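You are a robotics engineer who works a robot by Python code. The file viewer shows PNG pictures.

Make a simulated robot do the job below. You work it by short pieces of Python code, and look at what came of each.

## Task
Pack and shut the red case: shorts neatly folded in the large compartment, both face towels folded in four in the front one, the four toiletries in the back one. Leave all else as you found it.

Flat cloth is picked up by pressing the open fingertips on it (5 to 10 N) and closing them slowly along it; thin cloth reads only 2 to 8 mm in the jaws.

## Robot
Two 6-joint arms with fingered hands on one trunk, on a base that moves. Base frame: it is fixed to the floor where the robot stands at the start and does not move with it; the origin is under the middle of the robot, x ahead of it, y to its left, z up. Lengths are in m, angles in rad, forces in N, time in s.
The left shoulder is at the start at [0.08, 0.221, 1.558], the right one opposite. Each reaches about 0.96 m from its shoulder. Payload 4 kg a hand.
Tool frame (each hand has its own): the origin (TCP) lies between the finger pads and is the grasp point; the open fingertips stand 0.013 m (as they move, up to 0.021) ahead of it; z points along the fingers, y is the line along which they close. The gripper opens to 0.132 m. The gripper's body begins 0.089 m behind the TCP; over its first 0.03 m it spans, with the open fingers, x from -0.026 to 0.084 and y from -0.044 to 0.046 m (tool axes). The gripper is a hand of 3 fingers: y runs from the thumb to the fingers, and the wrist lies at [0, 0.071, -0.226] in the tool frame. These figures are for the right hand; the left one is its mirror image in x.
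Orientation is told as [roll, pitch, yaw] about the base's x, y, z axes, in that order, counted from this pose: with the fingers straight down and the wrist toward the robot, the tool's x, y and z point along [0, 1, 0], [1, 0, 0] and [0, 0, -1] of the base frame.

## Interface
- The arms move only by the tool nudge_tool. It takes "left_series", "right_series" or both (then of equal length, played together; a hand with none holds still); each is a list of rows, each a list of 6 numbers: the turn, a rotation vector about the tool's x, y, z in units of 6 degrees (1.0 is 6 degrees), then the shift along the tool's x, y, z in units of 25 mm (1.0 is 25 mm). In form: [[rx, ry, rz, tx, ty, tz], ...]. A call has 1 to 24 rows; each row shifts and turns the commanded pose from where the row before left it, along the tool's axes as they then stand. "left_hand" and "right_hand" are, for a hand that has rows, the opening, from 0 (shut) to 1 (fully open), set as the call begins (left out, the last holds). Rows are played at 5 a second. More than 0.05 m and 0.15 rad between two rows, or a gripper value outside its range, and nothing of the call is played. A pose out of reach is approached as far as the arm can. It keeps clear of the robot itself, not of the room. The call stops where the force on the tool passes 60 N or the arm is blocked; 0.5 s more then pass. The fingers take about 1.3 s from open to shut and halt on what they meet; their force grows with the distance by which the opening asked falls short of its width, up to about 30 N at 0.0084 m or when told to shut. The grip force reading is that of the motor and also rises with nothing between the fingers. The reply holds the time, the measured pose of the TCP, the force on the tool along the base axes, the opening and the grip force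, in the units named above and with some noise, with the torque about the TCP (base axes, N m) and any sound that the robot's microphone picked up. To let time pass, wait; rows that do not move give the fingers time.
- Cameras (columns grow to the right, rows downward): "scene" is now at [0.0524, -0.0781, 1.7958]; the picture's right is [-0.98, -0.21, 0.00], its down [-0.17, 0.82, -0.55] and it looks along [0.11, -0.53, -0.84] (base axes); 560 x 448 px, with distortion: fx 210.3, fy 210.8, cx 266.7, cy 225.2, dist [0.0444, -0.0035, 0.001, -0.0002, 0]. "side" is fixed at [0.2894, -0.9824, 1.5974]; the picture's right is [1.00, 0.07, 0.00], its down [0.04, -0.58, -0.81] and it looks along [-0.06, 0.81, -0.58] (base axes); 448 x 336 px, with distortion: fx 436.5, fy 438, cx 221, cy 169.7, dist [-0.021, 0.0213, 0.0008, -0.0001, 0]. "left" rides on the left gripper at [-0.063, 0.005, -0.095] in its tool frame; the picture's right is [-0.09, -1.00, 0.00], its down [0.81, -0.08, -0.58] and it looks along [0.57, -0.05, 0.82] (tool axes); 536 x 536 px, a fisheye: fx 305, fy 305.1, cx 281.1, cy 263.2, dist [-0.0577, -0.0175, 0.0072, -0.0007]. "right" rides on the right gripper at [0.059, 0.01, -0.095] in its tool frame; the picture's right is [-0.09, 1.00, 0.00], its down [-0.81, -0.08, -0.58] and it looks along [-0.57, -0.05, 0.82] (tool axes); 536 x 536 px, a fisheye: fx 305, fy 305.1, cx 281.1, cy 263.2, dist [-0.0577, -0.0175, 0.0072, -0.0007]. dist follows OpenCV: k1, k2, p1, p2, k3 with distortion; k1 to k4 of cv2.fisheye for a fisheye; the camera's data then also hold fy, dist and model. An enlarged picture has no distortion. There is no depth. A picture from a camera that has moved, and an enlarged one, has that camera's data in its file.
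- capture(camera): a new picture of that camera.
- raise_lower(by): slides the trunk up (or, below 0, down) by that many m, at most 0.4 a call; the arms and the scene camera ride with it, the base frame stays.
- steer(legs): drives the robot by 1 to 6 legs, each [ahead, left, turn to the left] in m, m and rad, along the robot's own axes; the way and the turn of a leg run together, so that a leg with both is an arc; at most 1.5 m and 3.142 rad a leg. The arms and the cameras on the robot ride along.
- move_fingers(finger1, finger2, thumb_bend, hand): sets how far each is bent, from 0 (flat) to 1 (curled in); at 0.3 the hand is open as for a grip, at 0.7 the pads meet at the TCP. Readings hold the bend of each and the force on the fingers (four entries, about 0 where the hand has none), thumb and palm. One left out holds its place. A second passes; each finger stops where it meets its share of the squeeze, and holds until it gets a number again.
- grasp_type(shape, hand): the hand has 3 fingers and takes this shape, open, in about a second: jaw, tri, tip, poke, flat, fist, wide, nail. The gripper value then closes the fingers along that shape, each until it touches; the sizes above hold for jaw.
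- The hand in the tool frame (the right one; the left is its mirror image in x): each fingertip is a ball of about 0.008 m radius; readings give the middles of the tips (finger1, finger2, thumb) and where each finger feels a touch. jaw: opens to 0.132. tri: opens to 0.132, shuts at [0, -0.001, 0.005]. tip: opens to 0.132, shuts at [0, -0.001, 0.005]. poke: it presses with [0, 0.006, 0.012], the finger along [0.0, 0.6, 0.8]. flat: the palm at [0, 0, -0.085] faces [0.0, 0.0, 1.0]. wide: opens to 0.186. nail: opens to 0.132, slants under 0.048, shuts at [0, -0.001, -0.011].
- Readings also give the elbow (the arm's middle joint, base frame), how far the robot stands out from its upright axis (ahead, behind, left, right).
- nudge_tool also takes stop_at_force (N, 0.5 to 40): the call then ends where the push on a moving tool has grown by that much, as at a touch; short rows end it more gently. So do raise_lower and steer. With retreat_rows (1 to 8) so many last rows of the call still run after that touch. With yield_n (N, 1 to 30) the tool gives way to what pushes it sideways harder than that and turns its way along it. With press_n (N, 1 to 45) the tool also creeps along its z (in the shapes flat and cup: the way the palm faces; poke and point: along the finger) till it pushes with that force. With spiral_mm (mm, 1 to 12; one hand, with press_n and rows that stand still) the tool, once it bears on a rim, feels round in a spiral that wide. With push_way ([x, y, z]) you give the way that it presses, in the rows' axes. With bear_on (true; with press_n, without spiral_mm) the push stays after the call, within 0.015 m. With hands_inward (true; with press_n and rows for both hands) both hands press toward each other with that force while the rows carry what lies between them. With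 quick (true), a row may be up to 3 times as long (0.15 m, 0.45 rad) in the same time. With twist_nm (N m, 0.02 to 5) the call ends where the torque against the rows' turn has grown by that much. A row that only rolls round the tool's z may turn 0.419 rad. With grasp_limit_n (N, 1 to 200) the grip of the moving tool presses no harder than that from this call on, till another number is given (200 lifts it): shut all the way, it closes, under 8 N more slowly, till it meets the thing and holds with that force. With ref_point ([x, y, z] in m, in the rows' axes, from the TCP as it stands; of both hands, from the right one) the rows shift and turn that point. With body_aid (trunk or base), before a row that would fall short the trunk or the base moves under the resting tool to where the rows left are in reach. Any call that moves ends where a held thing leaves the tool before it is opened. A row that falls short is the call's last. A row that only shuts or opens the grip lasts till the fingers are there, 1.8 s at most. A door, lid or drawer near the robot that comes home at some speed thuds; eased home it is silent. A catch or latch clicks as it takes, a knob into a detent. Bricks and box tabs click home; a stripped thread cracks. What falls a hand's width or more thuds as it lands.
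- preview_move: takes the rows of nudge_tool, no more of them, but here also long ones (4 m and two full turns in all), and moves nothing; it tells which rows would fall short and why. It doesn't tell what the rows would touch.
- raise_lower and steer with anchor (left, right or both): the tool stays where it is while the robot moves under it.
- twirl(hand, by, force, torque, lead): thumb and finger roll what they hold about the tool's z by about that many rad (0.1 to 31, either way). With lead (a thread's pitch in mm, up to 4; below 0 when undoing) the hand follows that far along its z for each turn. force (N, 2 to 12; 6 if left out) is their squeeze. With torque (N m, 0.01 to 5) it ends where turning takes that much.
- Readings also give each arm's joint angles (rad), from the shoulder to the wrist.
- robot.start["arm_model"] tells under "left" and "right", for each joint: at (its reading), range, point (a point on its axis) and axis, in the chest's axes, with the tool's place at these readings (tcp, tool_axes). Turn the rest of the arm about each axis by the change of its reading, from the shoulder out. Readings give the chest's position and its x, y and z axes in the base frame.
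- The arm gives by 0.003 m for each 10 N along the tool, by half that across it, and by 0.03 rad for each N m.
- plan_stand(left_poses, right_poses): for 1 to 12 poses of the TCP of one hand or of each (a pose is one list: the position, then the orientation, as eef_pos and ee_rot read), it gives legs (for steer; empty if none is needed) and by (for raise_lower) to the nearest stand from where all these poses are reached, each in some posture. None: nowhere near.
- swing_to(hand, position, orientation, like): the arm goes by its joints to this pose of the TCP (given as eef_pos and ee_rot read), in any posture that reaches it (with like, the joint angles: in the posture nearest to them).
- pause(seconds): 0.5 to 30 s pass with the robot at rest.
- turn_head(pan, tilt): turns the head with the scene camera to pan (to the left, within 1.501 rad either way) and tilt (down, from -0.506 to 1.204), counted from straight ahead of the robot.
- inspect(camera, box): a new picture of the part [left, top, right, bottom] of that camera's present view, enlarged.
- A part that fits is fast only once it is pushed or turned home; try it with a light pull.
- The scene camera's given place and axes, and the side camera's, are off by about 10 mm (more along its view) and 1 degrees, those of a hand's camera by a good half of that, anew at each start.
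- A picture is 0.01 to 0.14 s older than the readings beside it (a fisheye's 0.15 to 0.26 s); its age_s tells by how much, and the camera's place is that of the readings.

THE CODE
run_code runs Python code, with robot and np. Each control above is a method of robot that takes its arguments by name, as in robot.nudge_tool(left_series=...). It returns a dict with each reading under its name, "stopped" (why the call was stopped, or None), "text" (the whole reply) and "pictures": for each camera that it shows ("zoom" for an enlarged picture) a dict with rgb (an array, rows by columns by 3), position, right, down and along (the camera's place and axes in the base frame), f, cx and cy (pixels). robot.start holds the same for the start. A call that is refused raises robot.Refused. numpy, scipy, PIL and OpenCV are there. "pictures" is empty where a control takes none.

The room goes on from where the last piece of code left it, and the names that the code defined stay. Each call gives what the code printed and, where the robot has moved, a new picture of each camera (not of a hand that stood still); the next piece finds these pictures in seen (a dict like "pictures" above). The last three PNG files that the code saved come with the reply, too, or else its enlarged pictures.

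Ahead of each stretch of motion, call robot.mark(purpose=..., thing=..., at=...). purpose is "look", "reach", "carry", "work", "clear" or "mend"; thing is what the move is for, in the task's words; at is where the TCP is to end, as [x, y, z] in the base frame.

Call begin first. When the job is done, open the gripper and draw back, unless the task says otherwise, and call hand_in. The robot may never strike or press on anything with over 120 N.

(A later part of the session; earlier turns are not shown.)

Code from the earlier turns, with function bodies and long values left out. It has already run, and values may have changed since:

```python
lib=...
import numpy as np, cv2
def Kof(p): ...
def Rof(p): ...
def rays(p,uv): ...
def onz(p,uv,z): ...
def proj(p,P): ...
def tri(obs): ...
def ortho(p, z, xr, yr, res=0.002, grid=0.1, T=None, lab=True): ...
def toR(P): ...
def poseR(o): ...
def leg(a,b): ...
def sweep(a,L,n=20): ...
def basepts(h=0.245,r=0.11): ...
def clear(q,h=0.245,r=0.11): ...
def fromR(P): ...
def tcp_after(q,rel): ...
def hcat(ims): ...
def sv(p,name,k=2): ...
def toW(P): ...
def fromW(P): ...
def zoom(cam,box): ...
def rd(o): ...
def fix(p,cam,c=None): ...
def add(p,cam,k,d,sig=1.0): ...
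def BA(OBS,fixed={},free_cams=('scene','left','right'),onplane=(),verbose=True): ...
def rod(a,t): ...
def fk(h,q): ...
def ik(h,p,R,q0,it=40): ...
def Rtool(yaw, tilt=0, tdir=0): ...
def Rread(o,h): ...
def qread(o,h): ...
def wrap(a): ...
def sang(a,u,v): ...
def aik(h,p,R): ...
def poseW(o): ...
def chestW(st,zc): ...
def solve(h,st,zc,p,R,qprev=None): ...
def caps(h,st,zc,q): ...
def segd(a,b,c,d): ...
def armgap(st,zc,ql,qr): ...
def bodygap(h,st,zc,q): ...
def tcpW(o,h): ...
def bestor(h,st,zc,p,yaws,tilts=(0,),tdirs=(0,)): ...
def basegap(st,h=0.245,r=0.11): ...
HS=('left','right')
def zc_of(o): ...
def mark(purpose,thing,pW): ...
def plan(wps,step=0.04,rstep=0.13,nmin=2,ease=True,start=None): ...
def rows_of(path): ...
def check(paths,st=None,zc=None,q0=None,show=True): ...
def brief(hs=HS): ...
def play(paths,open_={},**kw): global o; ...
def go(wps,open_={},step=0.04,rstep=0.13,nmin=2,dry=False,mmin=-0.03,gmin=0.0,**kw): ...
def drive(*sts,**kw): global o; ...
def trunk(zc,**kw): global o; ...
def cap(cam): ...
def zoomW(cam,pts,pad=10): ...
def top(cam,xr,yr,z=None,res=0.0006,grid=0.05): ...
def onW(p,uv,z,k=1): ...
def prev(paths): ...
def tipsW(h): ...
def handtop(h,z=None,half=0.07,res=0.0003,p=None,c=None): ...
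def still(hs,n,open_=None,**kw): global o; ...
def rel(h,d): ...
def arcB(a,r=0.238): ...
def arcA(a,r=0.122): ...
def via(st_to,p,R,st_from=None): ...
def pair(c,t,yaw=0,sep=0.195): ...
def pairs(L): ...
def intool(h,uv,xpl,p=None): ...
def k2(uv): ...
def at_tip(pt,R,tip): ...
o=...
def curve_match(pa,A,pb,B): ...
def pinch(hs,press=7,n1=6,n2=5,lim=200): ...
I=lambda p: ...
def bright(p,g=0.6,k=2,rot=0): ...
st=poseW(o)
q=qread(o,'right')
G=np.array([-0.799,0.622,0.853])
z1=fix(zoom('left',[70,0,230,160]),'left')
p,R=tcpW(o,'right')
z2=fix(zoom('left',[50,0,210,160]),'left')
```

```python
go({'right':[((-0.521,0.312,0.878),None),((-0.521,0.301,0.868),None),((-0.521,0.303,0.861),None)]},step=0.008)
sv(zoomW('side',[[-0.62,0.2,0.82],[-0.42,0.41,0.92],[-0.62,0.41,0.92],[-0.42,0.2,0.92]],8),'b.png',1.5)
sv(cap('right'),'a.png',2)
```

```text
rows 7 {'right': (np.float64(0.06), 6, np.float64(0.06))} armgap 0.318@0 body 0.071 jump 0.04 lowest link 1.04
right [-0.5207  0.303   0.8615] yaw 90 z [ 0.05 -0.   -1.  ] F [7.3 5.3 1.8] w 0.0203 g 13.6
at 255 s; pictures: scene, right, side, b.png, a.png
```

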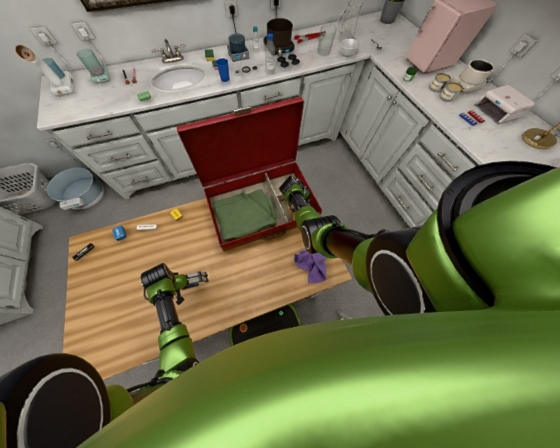

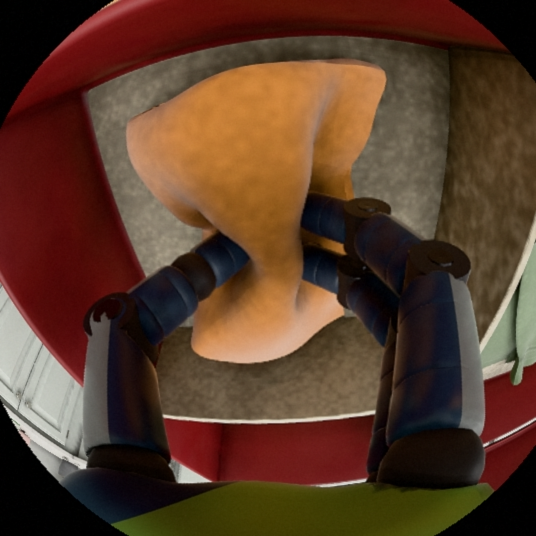

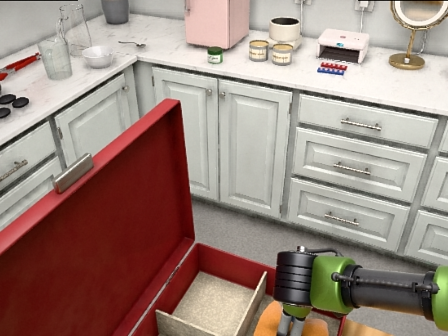

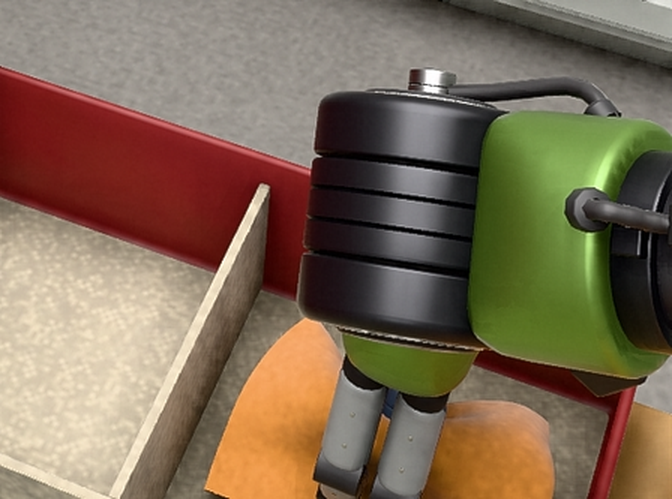

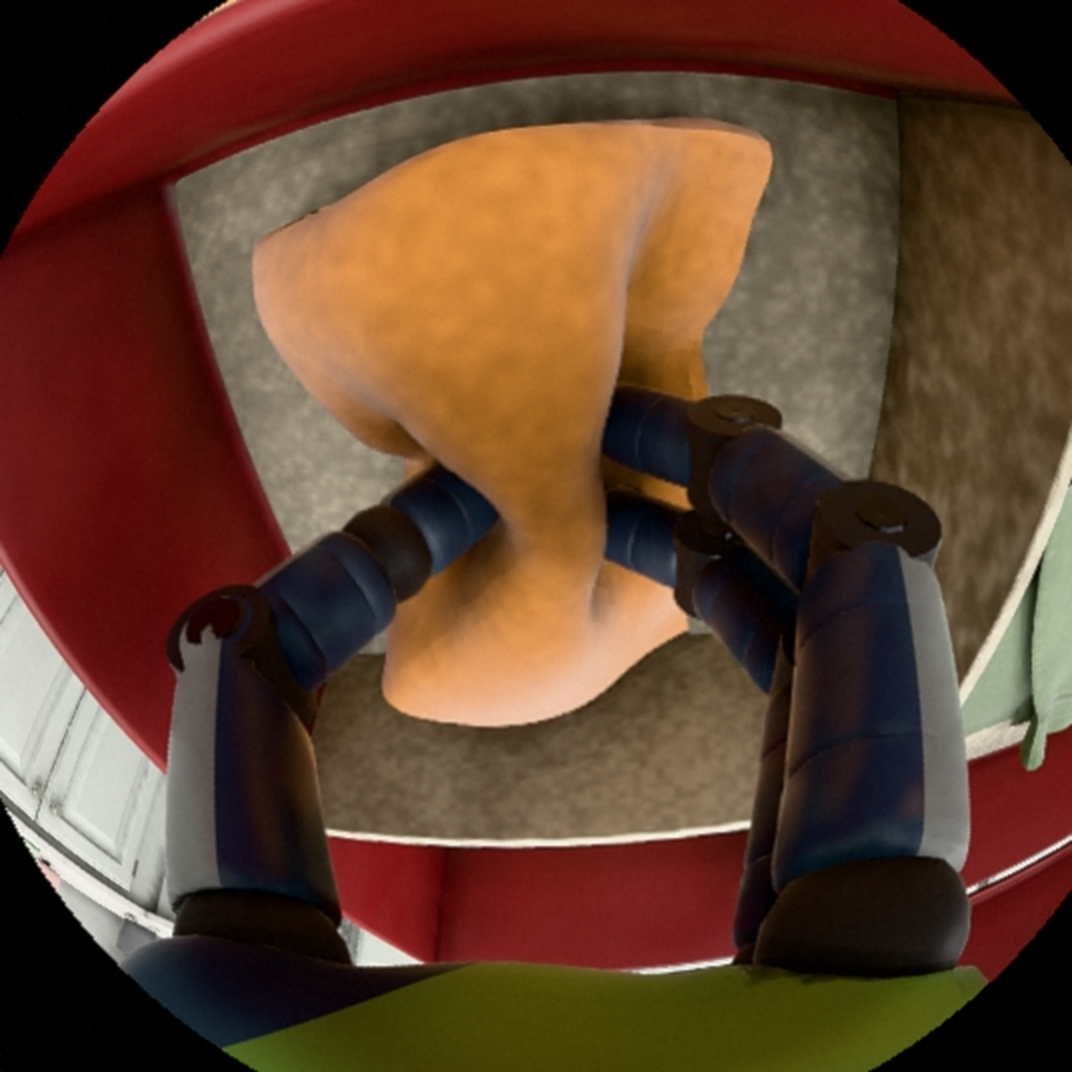

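```python
mark('clear','orange face towel',[-0.53,0.305,0.95])
still(['right'],2,0.035,press_n=3,grasp_limit_n=7.5); brief(['right'])
still(['right'],3,0.064,press_n=3); brief(['right'])
sv(cap('right'),'b.png',1.5)
go({'right':[((-0.524,0.304,0.90),None),((-0.535,0.305,0.945),Rtool(90,5,0))]},step=0.03)
im,p=top('right',(-0.63,-0.42),(0.20,0.41),z=0.85,res=0.0003,grid=0.02); im.save('a.png')
```

```text
right [-0.5215  0.3036  0.8601] yaw 90 z [ 0.05 -0.   -1.  ] F [7.6 5.3 0.1] w 0.0312 g 2.6
right [-0.5216  0.3038  0.8577] yaw 90 z [ 0.05 -0.   -1.  ] F [ 7.4  5.4 -0.3] w 0.0638 g 0.0
rows 5 {'right': (np.float64(0.09), 0, np.float64(0.43))} armgap 0.318@0 body 0.064 jump 0.16 lowest link 1.04
right [-0.5352  0.3049  0.9452] yaw 90 z [ 0.09  0.   -1.  ] F [7.3 5.4 0.1] w 0.0638 g 0.0
at 259 s; pictures: scene, right, side, b.png, a.png
```

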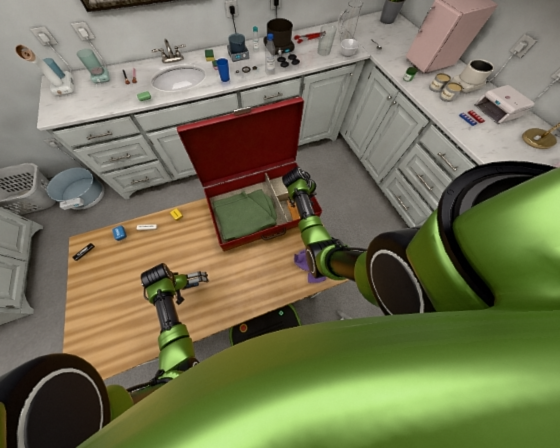

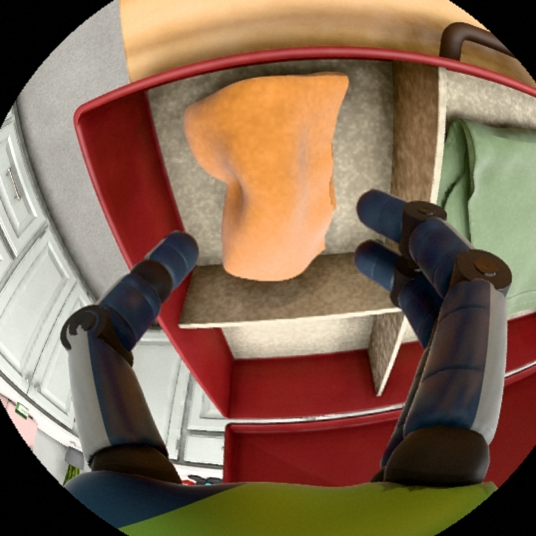

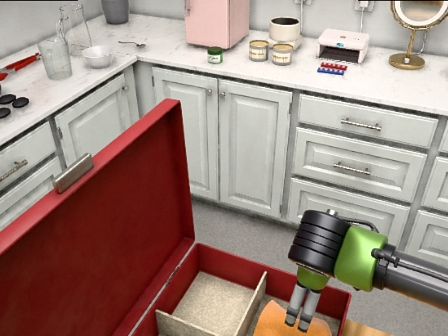

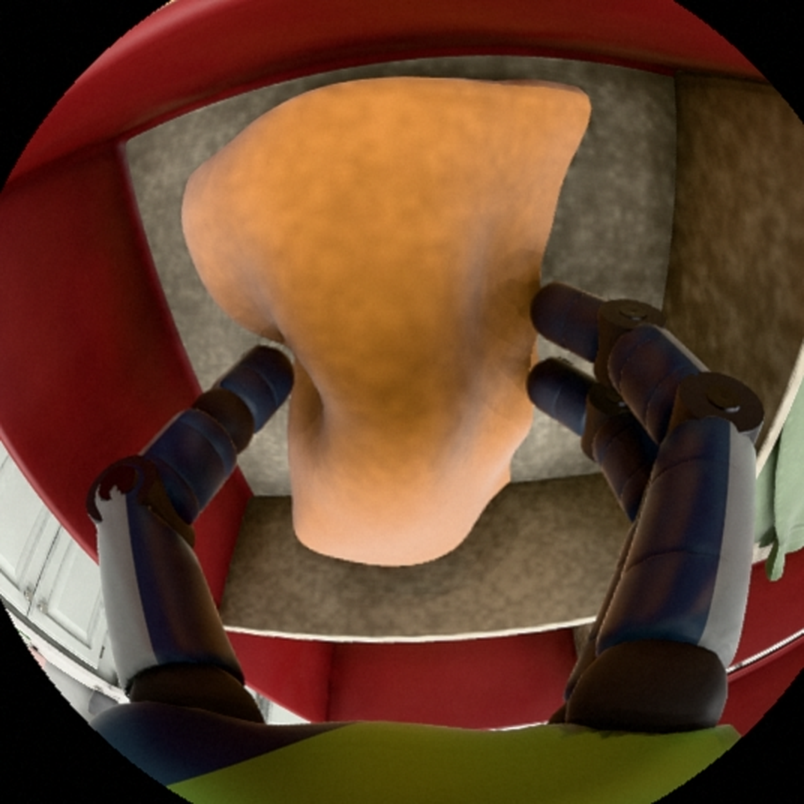

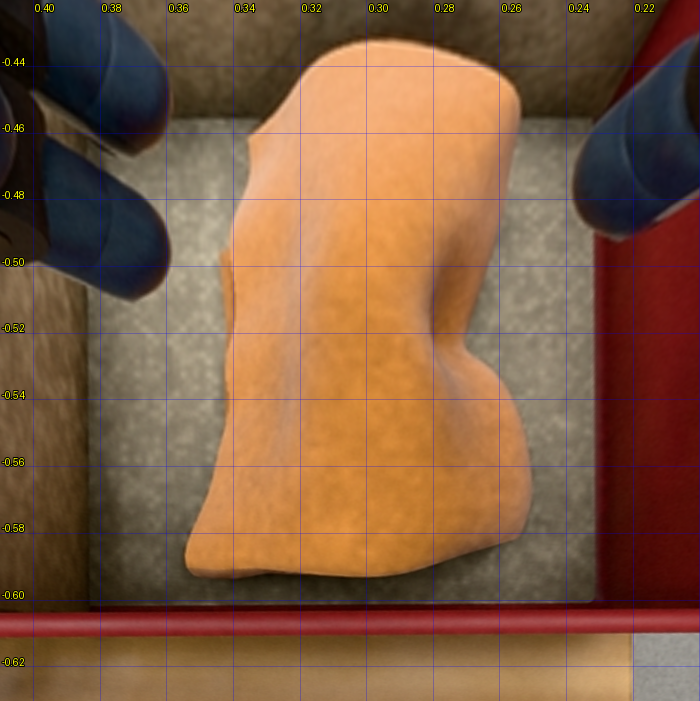

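```python
zs=zoomW('side',[[-0.62,0.2,0.82],[-0.42,0.41,0.87],[-0.62,0.41,0.87],[-0.42,0.2,0.9]],4); sv(zs,'a.png',2)
zr=fix(zoom('right',[150,50,390,300]),'right'); bright(zr,1.0,2).save('b.png')
sv(zoomW('scene',[[-0.62,0.2,0.82],[-0.42,0.41,0.92],[-0.62,0.41,0.92],[-0.42,0.2,0.82]],4),'c.png',1.5)
print(toW(zr['position']))
```

```text
[[-0.6052  0.3134  1.0342]]
at 259 s; pictures: a.png, b.png, c.png
```

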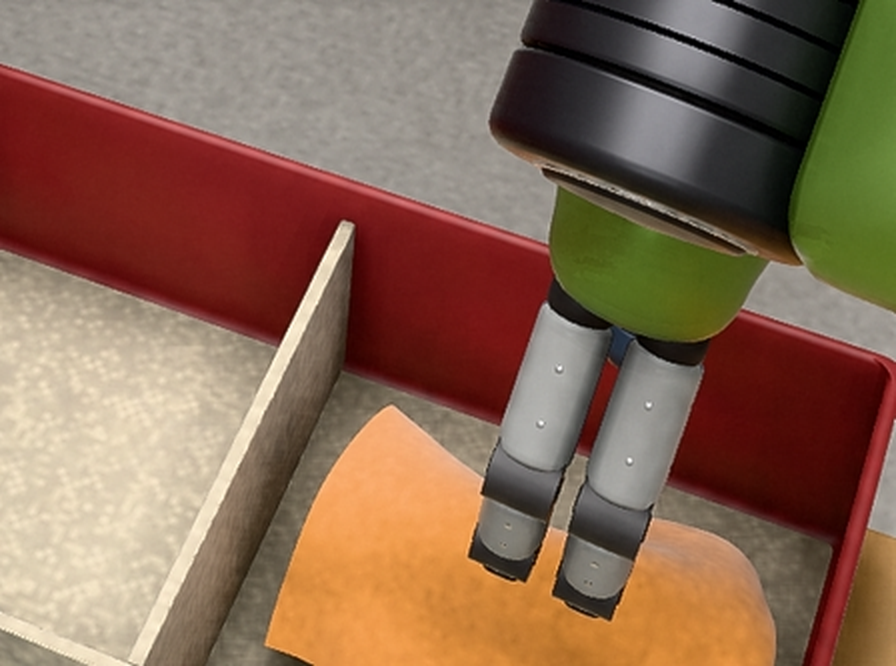

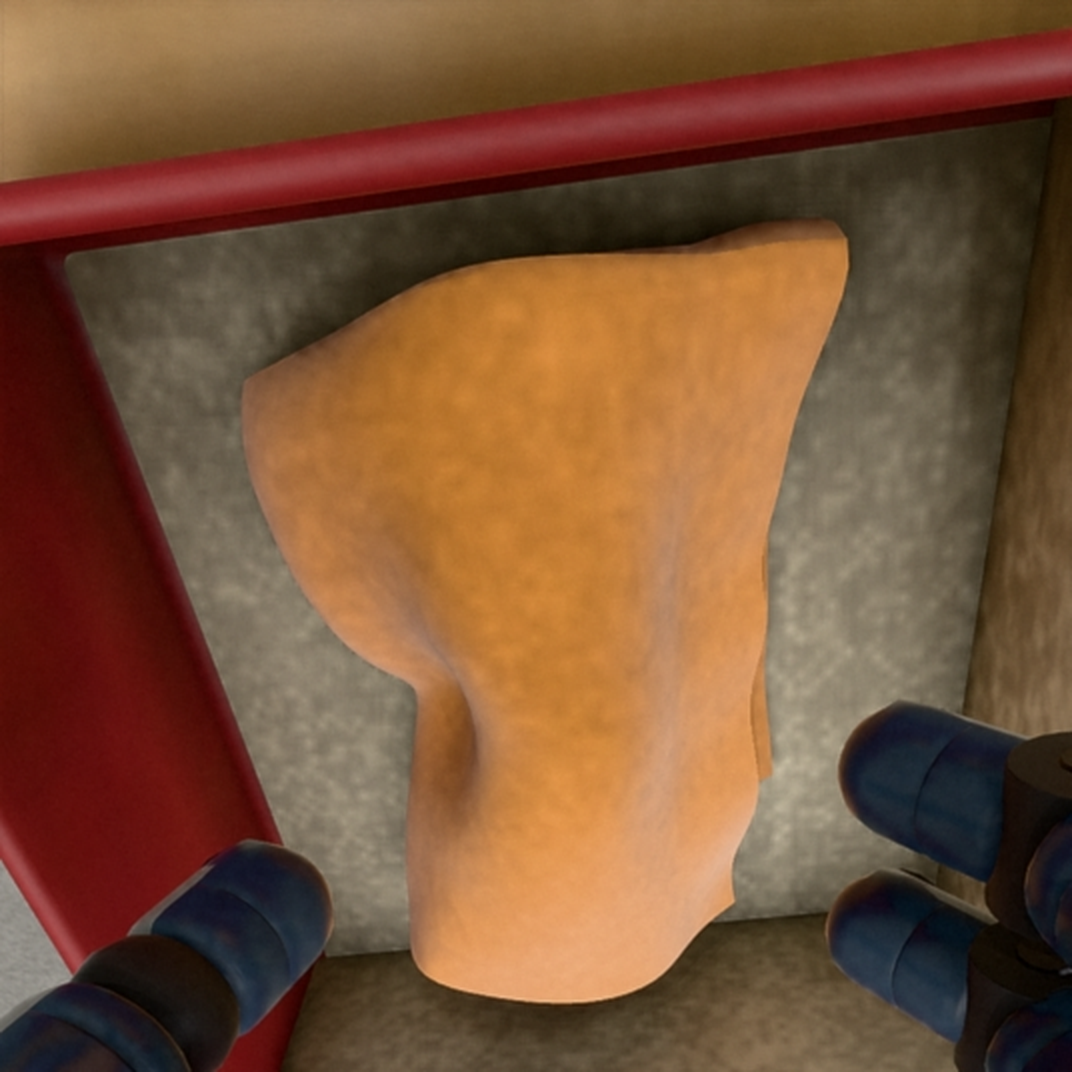

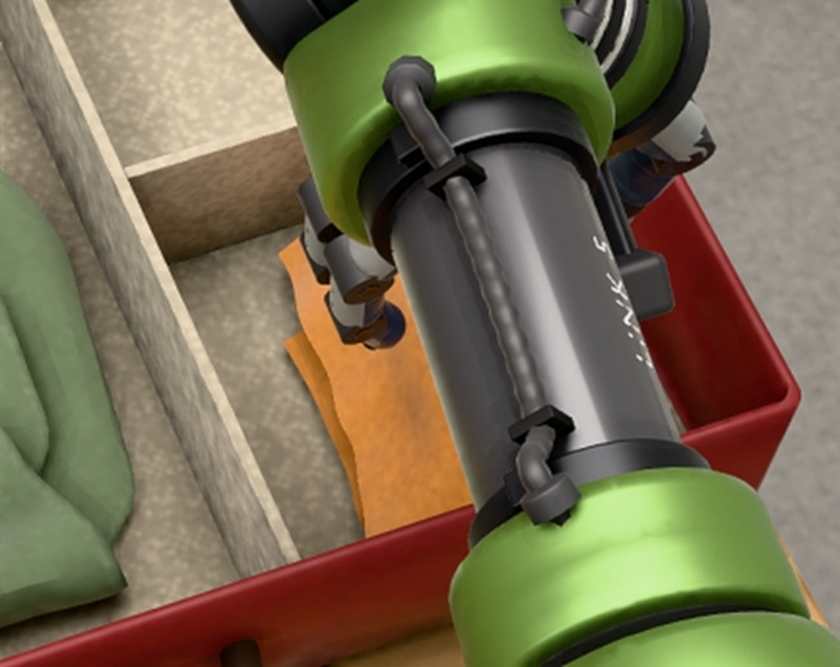

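```python
st=poseW(o); q=qread(o,'right')
for zc in (1.585,1.53,1.48):
  print('zc',zc)
  for yaw in (0,20,45,135,160,180):
    out=[]
    for p in [(-0.522,0.33,0.85),(-0.522,0.365,0.85),(-0.522,0.28,0.85),(-0.522,0.25,0.85),(-0.522,0.31,0.92)]:
        qq,m=solve('right',st,zc,np.array(p),Rtool(yaw),q); out.append('%5.2f'%m)
    print(yaw,out)
# far -y corner of top layer, crown etc. from right + side cams
pr_=onW(zr,[[420,962],[735,903],[770,778],[848,240],[245,382],[415,685]],0.835,2); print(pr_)
zs_=[[392,405],[266,645]]
for a,b in (([420,962],[392,405]),([735,903],[266,645])):
    ua=(np.array(a)+.5)/2-.5; ub=(np.array(b)+.5)/2-.5
    try: print(tri([(zr,ua),(zs,ub)]))
    except Exception as e: print(e)
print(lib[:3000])
```

```text
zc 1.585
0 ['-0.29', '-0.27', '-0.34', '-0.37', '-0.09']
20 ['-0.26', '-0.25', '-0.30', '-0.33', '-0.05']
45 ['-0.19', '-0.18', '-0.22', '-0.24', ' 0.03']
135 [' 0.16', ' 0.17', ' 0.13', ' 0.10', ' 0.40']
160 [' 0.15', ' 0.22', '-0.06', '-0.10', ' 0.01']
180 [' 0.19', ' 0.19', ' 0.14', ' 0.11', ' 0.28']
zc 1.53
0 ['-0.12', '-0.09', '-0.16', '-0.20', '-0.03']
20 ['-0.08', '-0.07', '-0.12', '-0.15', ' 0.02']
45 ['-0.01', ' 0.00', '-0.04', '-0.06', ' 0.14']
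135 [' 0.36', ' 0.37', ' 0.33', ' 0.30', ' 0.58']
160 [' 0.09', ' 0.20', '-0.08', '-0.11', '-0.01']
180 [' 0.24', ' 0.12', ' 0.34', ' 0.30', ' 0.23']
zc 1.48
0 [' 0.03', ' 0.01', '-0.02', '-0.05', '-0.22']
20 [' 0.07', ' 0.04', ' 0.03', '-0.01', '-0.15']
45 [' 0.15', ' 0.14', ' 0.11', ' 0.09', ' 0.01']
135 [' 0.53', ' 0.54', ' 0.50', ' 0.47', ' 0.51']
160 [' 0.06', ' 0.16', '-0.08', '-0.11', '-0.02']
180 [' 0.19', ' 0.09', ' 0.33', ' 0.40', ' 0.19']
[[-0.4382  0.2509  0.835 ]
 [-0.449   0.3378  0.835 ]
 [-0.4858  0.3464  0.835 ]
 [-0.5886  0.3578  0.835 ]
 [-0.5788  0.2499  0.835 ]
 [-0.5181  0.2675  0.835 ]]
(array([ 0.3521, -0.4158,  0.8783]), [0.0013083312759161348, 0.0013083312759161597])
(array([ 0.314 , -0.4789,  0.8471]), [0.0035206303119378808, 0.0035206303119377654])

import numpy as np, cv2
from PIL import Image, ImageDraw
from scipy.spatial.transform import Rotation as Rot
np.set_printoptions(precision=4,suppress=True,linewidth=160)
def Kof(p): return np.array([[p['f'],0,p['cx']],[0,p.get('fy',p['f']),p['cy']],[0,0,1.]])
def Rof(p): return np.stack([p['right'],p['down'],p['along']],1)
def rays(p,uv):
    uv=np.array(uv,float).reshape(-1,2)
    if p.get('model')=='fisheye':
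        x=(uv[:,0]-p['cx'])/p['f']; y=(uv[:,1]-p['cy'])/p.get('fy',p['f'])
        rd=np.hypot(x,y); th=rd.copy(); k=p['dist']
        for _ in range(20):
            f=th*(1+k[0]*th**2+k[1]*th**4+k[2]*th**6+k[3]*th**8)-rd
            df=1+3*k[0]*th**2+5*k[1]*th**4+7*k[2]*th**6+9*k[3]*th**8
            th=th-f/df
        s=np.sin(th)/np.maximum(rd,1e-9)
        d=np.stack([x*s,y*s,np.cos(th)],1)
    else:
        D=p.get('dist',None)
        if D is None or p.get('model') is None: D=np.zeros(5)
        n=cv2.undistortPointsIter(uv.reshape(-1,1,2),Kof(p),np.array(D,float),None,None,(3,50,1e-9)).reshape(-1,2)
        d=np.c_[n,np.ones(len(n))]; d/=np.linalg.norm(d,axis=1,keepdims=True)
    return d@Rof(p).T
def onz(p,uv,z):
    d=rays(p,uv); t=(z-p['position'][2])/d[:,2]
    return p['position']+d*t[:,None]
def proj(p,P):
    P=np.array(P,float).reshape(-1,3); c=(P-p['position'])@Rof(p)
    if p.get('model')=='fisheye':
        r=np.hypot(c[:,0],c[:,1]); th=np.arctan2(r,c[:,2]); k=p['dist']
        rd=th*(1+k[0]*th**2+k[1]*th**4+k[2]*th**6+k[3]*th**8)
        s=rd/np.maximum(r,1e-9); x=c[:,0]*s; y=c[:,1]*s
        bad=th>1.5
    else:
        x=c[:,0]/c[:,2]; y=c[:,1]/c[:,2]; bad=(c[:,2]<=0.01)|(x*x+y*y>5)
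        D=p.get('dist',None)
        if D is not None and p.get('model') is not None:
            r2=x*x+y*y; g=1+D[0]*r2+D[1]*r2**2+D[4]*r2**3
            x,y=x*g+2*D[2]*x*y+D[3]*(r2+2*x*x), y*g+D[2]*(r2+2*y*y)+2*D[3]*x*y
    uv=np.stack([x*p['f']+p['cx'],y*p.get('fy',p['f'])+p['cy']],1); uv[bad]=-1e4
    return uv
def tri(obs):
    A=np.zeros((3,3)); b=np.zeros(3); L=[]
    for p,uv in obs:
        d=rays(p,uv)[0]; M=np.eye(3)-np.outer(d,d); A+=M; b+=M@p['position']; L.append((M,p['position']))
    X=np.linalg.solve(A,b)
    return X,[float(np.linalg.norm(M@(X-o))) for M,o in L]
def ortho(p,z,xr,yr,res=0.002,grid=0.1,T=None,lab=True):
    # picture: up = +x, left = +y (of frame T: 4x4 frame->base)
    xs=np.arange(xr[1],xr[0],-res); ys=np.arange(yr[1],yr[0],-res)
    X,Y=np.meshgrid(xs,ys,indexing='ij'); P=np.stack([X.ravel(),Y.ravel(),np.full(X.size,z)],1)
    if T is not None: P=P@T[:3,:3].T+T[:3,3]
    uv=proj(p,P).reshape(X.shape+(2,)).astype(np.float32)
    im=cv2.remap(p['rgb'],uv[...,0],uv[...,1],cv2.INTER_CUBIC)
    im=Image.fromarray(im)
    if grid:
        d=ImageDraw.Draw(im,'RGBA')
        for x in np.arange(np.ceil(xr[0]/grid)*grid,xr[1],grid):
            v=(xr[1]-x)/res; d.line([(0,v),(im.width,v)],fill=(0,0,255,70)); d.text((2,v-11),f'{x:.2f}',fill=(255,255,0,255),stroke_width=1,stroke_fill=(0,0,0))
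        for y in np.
at 259 s; pictures: none, as the robot has not moved
```

```python
for yaw in (0,15,30):
  for t in (15,20,25,30):
    out=[]
    for p in [(-0.515,0.325,0.85),(-0.515,0.365,0.85),(-0.515,0.26,0.85),(-0.515,0.34,0.92)]:
        qq,m=solve('right',st,1.585,np.array(p),Rtool(yaw,t,0),q); out.append('%5.2f'%m)
    print(yaw,t,out)
print(toW([[0.3521,-0.4158,0.8783],[0.314,-0.4789,0.8471]]))
for h in HS: print(tcpW(o,h)[0])
```

```text
0 15 ['-0.07', '-0.04', '-0.13', ' 0.18']
0 20 [' 0.01', ' 0.03', '-0.06', ' 0.25']
0 25 [' 0.07', ' 0.10', ' 0.00', ' 0.32']
0 30 [' 0.12', ' 0.15', ' 0.05', ' 0.38']
15 15 ['-0.05', '-0.03', '-0.11', ' 0.20']
15 20 [' 0.02', ' 0.05', '-0.03', ' 0.27']
15 25 [' 0.09', ' 0.11', ' 0.03', ' 0.34']
15 30 [' 0.14', ' 0.16', ' 0.08', ' 0.40']
30 15 ['-0.02', '-0.00', '-0.07', ' 0.23']
30 20 [' 0.05', ' 0.07', '-0.00', ' 0.30']
30 25 [' 0.11', ' 0.13', ' 0.06', ' 0.36']
30 30 [' 0.16', ' 0.18', ' 0.11', ' 0.42']
[[-0.4757  0.2656  0.8783]
 [-0.4622  0.338   0.8471]]
[-0.7302  0.8602  0.885 ]
[-0.5352  0.3049  0.9452]
at 259 s; pictures: none, as the robot has not moved
```

```python
R22=Rtool(0,22,0)
mark('mend','orange face towel',[-0.505,0.33,0.85])
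go({'right':[((-0.515,0.325,0.945),Rtool(45,14,0)),((-0.505,0.345,0.905),R22)]},{'right':0.004},step=0.03,grasp_limit_n=200)
p=cap('right'); print(toW(p['position']))
zr=zoomW('right',[[-0.60,0.24,0.87],[-0.44,0.24,0.87],[-0.60,0.37,0.826],[-0.44,0.37,0.826]],4); bright(zr,0.85,2).save('a.png')
```

```text
rows 14 {'right': (np.float64(0.2), 13, np.float64(0.2))} armgap 0.318@5 body 0.065 jump 0.12 lowest link 1.09
right [-0.5048  0.3446  0.9048] yaw -0 z [ 0.37 -0.   -0.93] F [4.  3.4 0.5] w 0.0026 g 0.1
[[-0.5325  0.4096  0.9973]]
at 263 s; pictures: scene, right, side, a.png
```

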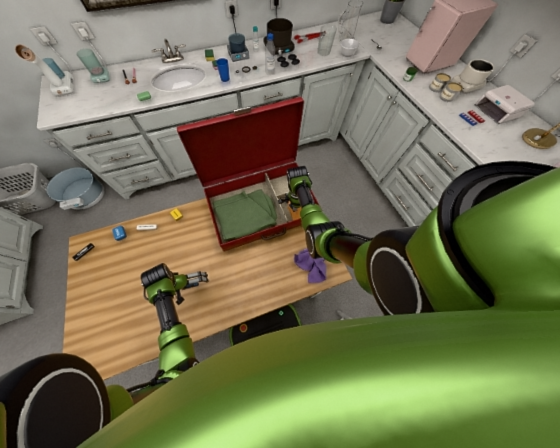

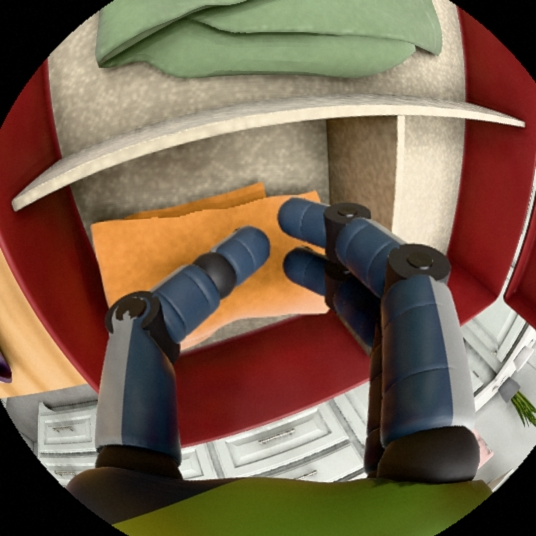

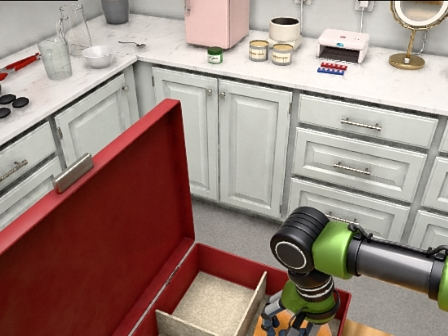

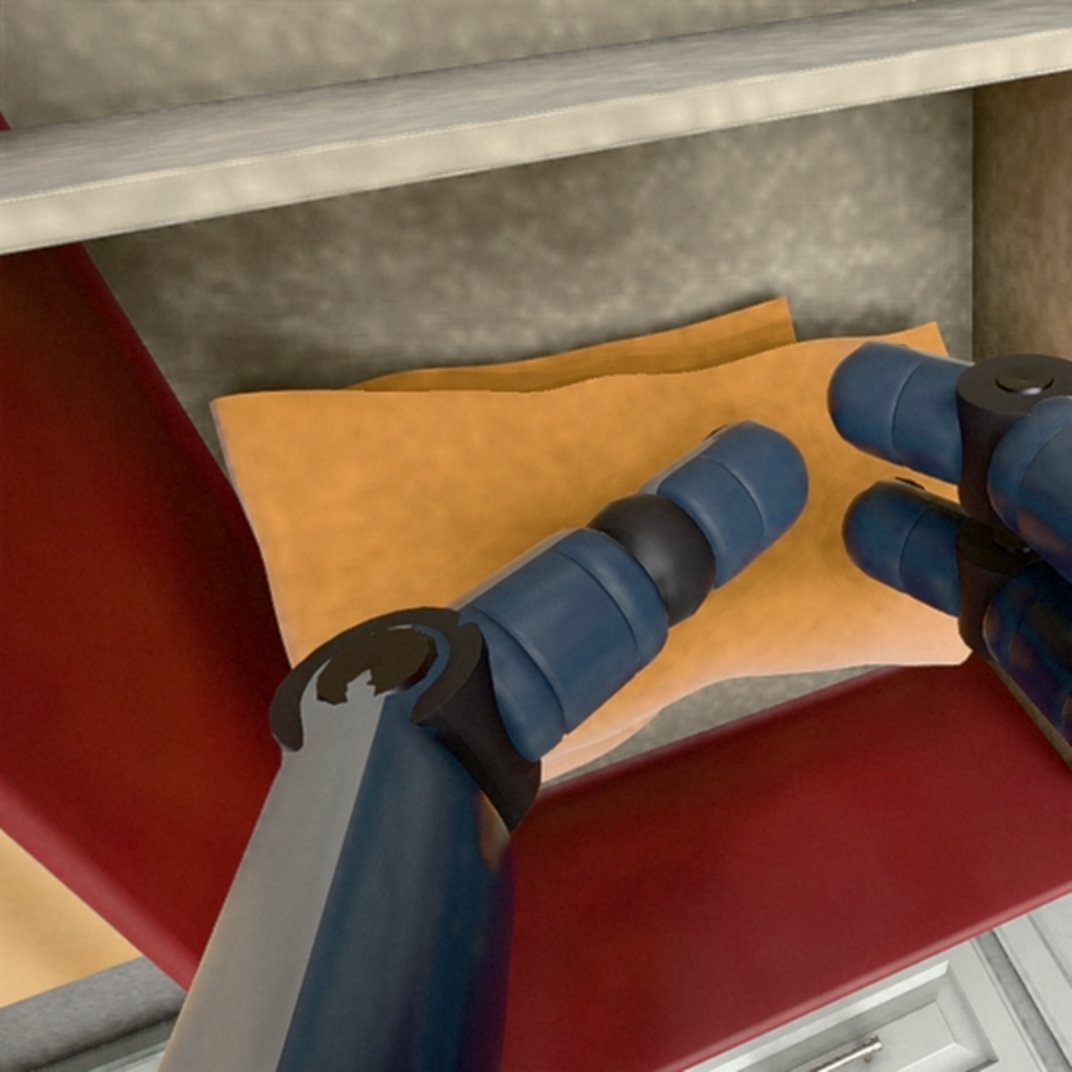

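```python
def pw(h='right'): return [float(v) for v in tcpW(o,h)[1].T@np.array([0,0,-1.])]
go({'right':[((-0.508,0.318,0.888),R22),((-0.508,0.313,0.862),R22)]},step=0.012)
still(['right'],3,press_n=3.5,push_way=pw()); brief(['right'])
sv(cap('right'),'a.png',1.5)
p,R=tcpW(o,'right')
go({'right':[(p+[0,0.022,0],R)]},step=0.006,press_n=3.5,push_way=pw())
sv(cap('right'),'b.png',1.5)
sv(zoomW('side',[[-0.62,0.2,0.82],[-0.42,0.41,0.87],[-0.62,0.41,0.87],[-0.42,0.2,0.9]],4),'c.png',1.5)
```

```text
rows 7 {'right': (np.float64(0.04), 6, np.float64(0.04))} armgap 0.318@0 body 0.078 jump 0.07 lowest link 1.05
right [-0.5077  0.3124  0.8625] yaw 0 z [ 0.37 -0.   -0.93] F [3.8 2.8 3.5] w 0.0034 g 0.1
right [-0.5073  0.3125  0.8625] yaw 0 z [ 0.37 -0.   -0.93] F [4.1 3.3 3.7] w 0.0045 g 0.1
rows 6 {'right': (np.float64(0.04), 0, np.float64(0.06))} armgap 0.318@5 body 0.086 jump 0.02 lowest link 1.05
right [-0.5077  0.3345  0.8606] yaw 0 z [ 0.37 -0.   -0.93] F [3.5 2.4 0.8] w 0.003 g 0.0
at 267 s; pictures: scene, right, side, a.png, b.png, c.png
```

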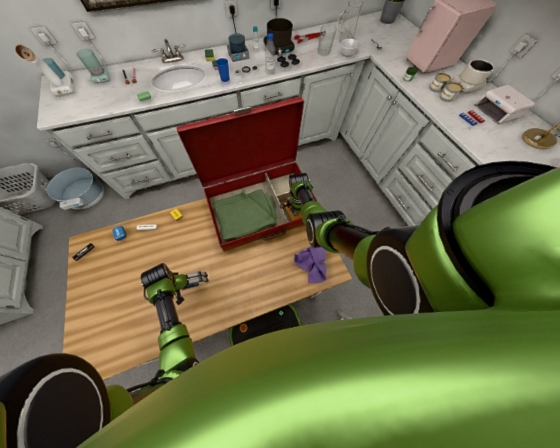

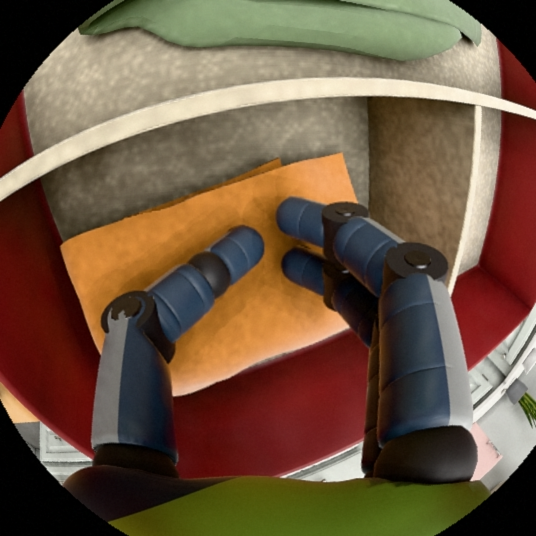

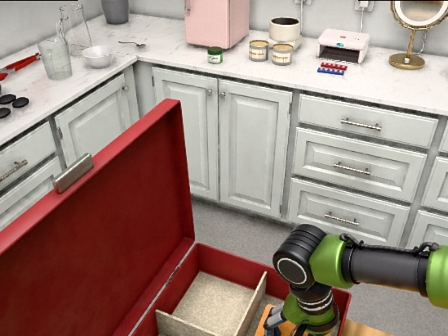

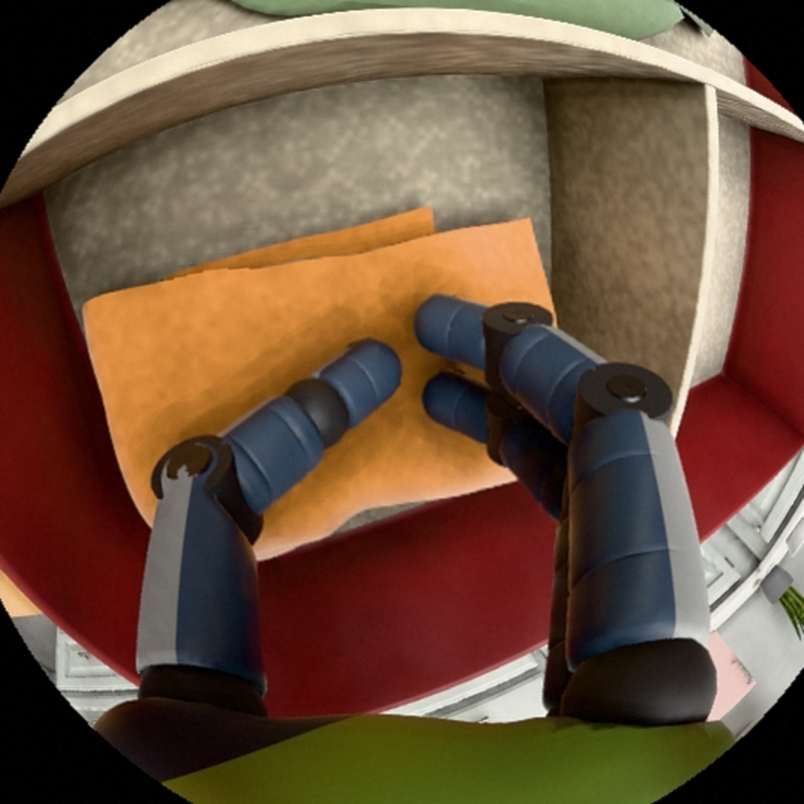

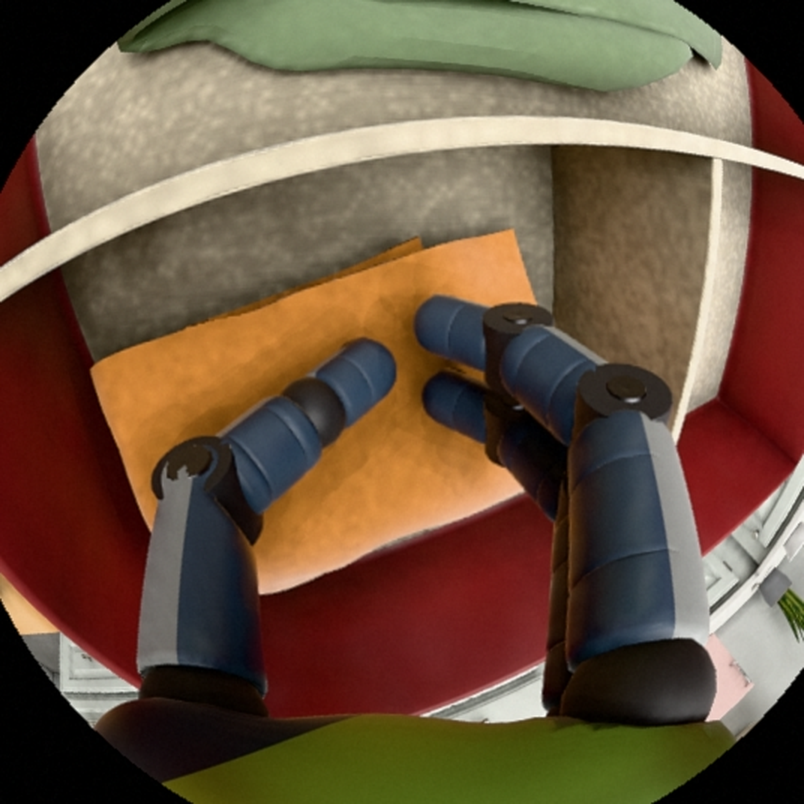

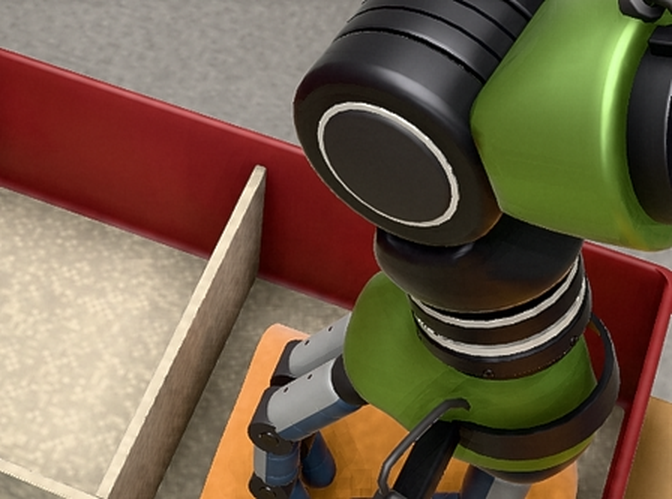

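```python
im,p=top('right',(-0.62,-0.42),(0.20,0.41),z=0.845,res=0.0003,grid=0.02); im.save('a.png')
print(toW(p['position']))
sv(zoomW('scene',[[-0.62,0.2,0.82],[-0.42,0.41,0.92],[-0.62,0.41,0.92],[-0.42,0.2,0.82]],4),'c.png',1.5)
```

```text
[[-0.5349  0.3991  0.9536]]
at 267 s; pictures: a.png, c.png
```

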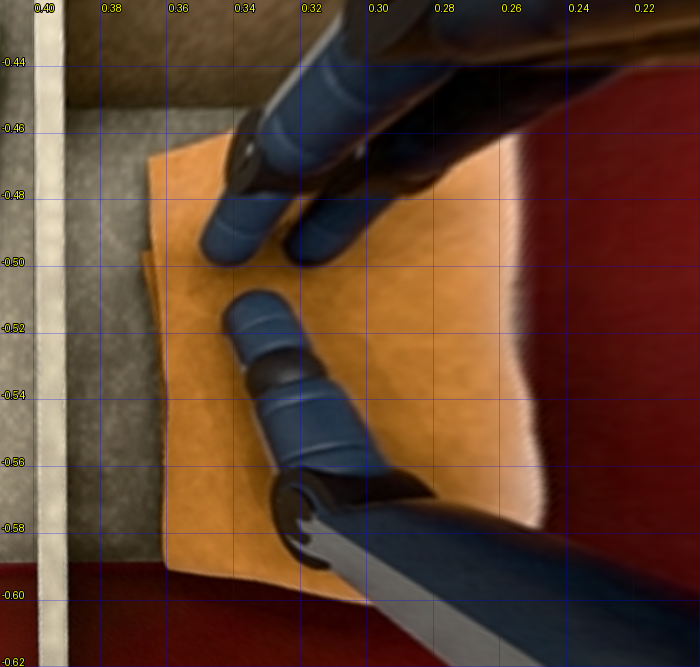

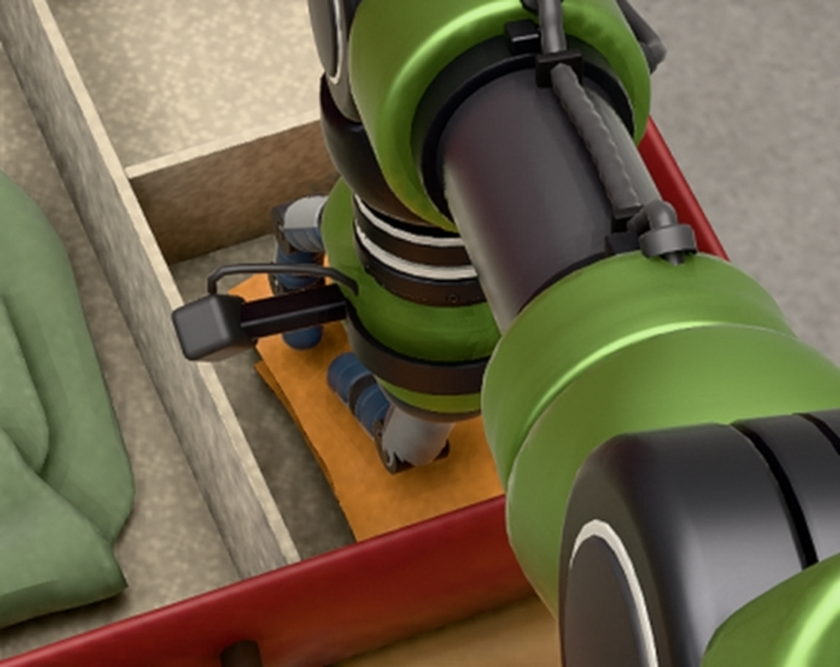

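```python
still(['right'],3,press_n=5,push_way=pw()); brief(['right'])
p,R=tcpW(o,'right')
go({'right':[(p+[0,0.016,0],R)]},step=0.006,press_n=5,push_way=pw())
p,R=tcpW(o,'right')
mark('clear','orange face towel',[-0.53,0.39,0.95])
go({'right':[(p+[-0.003,0,0.035],R),((-0.53,0.39,0.95),R)]},{'right':0.04},step=0.03)
im,p=top('right',(-0.62,-0.42),(0.20,0.41),z=0.845,res=0.0003,grid=0.02); im.save('a.png')
print(toW(p['position']))
zs=zoomW('side',[[-0.62,0.2,0.82],[-0.42,0.41,0.87],[-0.62,0.41,0.87],[-0.42,0.2,0.9]],4); sv(zs,'b.png',1.5)
zc_=zoomW('scene',[[-0.62,0.2,0.82],[-0.42,0.41,0.92],[-0.62,0.41,0.92],[-0.42,0.2,0.82]],4); sv(zc_,'c.png',1.5)
```

```text
right [-0.5077  0.3348  0.857 ] yaw 0 z [ 0.37  0.   -0.93] F [4.5 3.  1.3] w 0.0059 g 0.1
rows 5 {'right': (np.float64(0.04), 0, np.float64(0.05))} armgap 0.318@4 body 0.084 jump 0.03 lowest link 1.04
right [-0.5078  0.3509  0.8518] yaw 0 z [ 0.37  0.   -0.93] F [4.5 3.2 0.8] w 0.0054 g 0.0
rows 6 {'right': (np.float64(0.07), 0, np.float64(0.15))} armgap 0.318@5 body 0.063 jump 0.15 lowest link 1.05
right [-0.5302  0.3904  0.9507] yaw 0 z [ 0.37 -0.   -0.93] F [3.9 3.1 0.3] w 0.0413 g 0.2
[[-0.5587  0.4561  1.043 ]]
at 272 s; pictures: scene, right, side, a.png, b.png, c.png
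```

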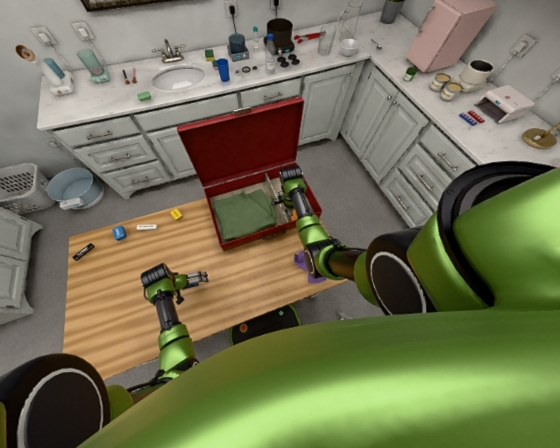

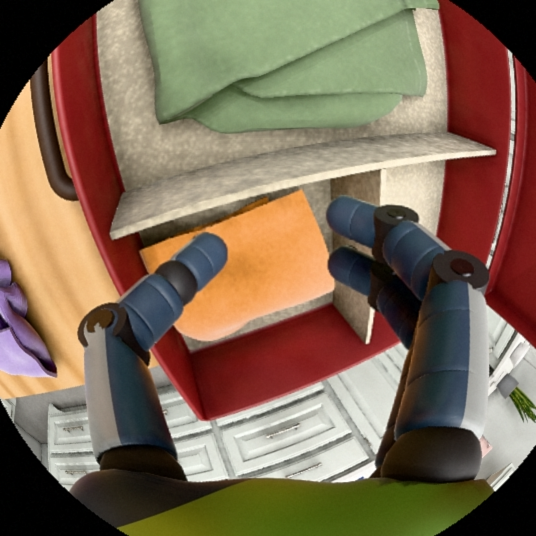

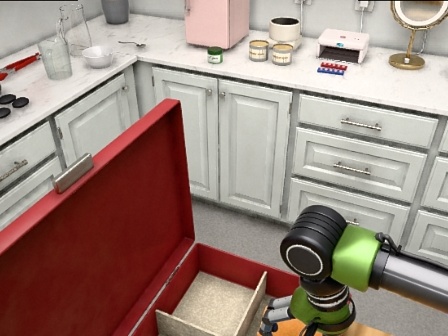

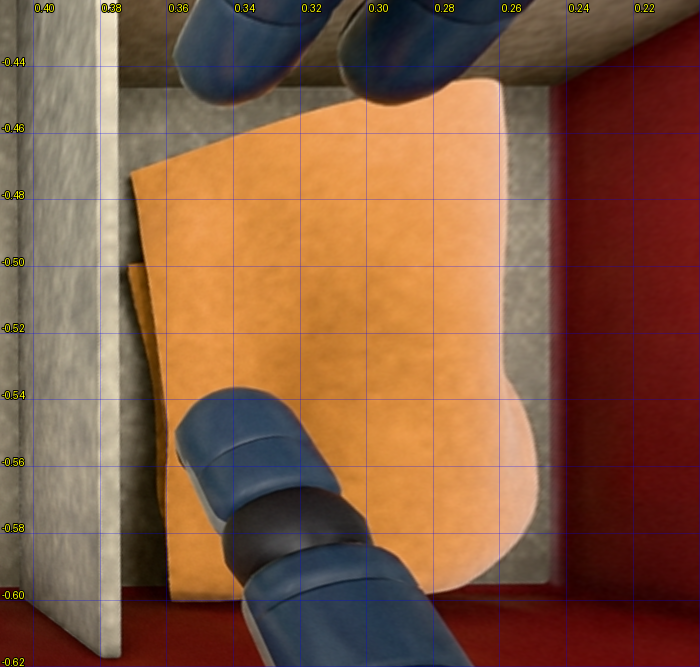

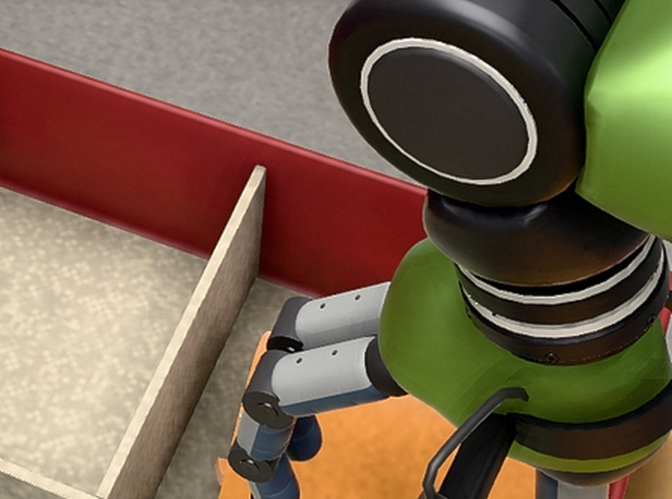

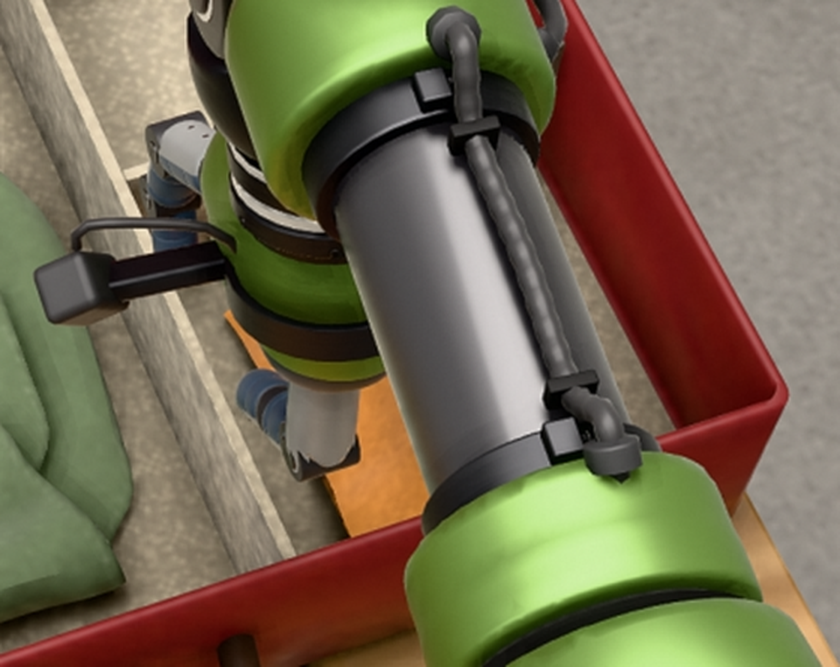

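```python
st=poseW(o); q=qread(o,'right')
for yaw in (-45,-90,-110):
  for t,td in ((0,0),(8,0),(15,0),(15,-45),(20,-90),(25,-60)):
    out=[]
    for p in [(-0.46,0.31,0.92),(-0.522,0.29,0.85),(-0.522,0.27,0.85),(-0.522,0.33,0.85),(-0.522,0.45,0.98)]:
        qq,m=solve('right',st,1.585,np.array(p),Rtool(yaw,t,td),q); out.append('%5.2f'%m)
    print(yaw,t,td,out)
```

```text
-45 0 0 ['-0.30', '-0.31', '-0.34', '-0.26', ' 0.01']
-45 8 0 ['-0.16', '-0.18', '-0.21', '-0.13', ' 0.06']
-45 15 0 ['-0.05', '-0.08', '-0.11', '-0.03', ' 0.13']
-45 15 -45 ['-0.06', '-0.07', '-0.09', '-0.03', ' 0.11']
-45 20 -90 ['-0.22', '-0.21', '-0.23', '-0.19', ' 0.05']
-45 25 -60 [' 0.00', '-0.01', '-0.03', ' 0.01', ' 0.16']
-90 0 0 ['-0.13', '-0.17', '-0.20', '-0.11', ' 0.36']
-90 8 0 ['-0.02', '-0.07', '-0.10', '-0.01', ' 0.43']
-90 15 0 [' 0.06', '-0.01', '-0.04', ' 0.05', ' 0.51']
-90 15 -45 [' 0.09', ' 0.05', ' 0.02', ' 0.10', ' 0.51']
-90 20 -90 ['-0.01', '-0.03', '-0.05', ' 0.00', ' 0.42']
-90 25 -60 [' 0.17', ' 0.13', ' 0.11', ' 0.16', ' 0.58']
-110 0 0 ['-0.04', '-0.08', '-0.11', '-0.03', ' 0.52']
-110 8 0 [' 0.06', '-0.00', '-0.03', ' 0.06', ' 0.62']
-110 15 0 [' 0.13', ' 0.05', ' 0.02', ' 0.10', ' 0.69']
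-110 15 -45 [' 0.17', ' 0.11', ' 0.09', ' 0.16', ' 0.69']
-110 20 -90 [' 0.08', ' 0.05', ' 0.03', ' 0.09', ' 0.56']
-110 25 -60 [' 0.24', ' 0.18', ' 0.16', ' 0.21', ' 0.71']
at 272 s; pictures: none, as the robot has not moved
```

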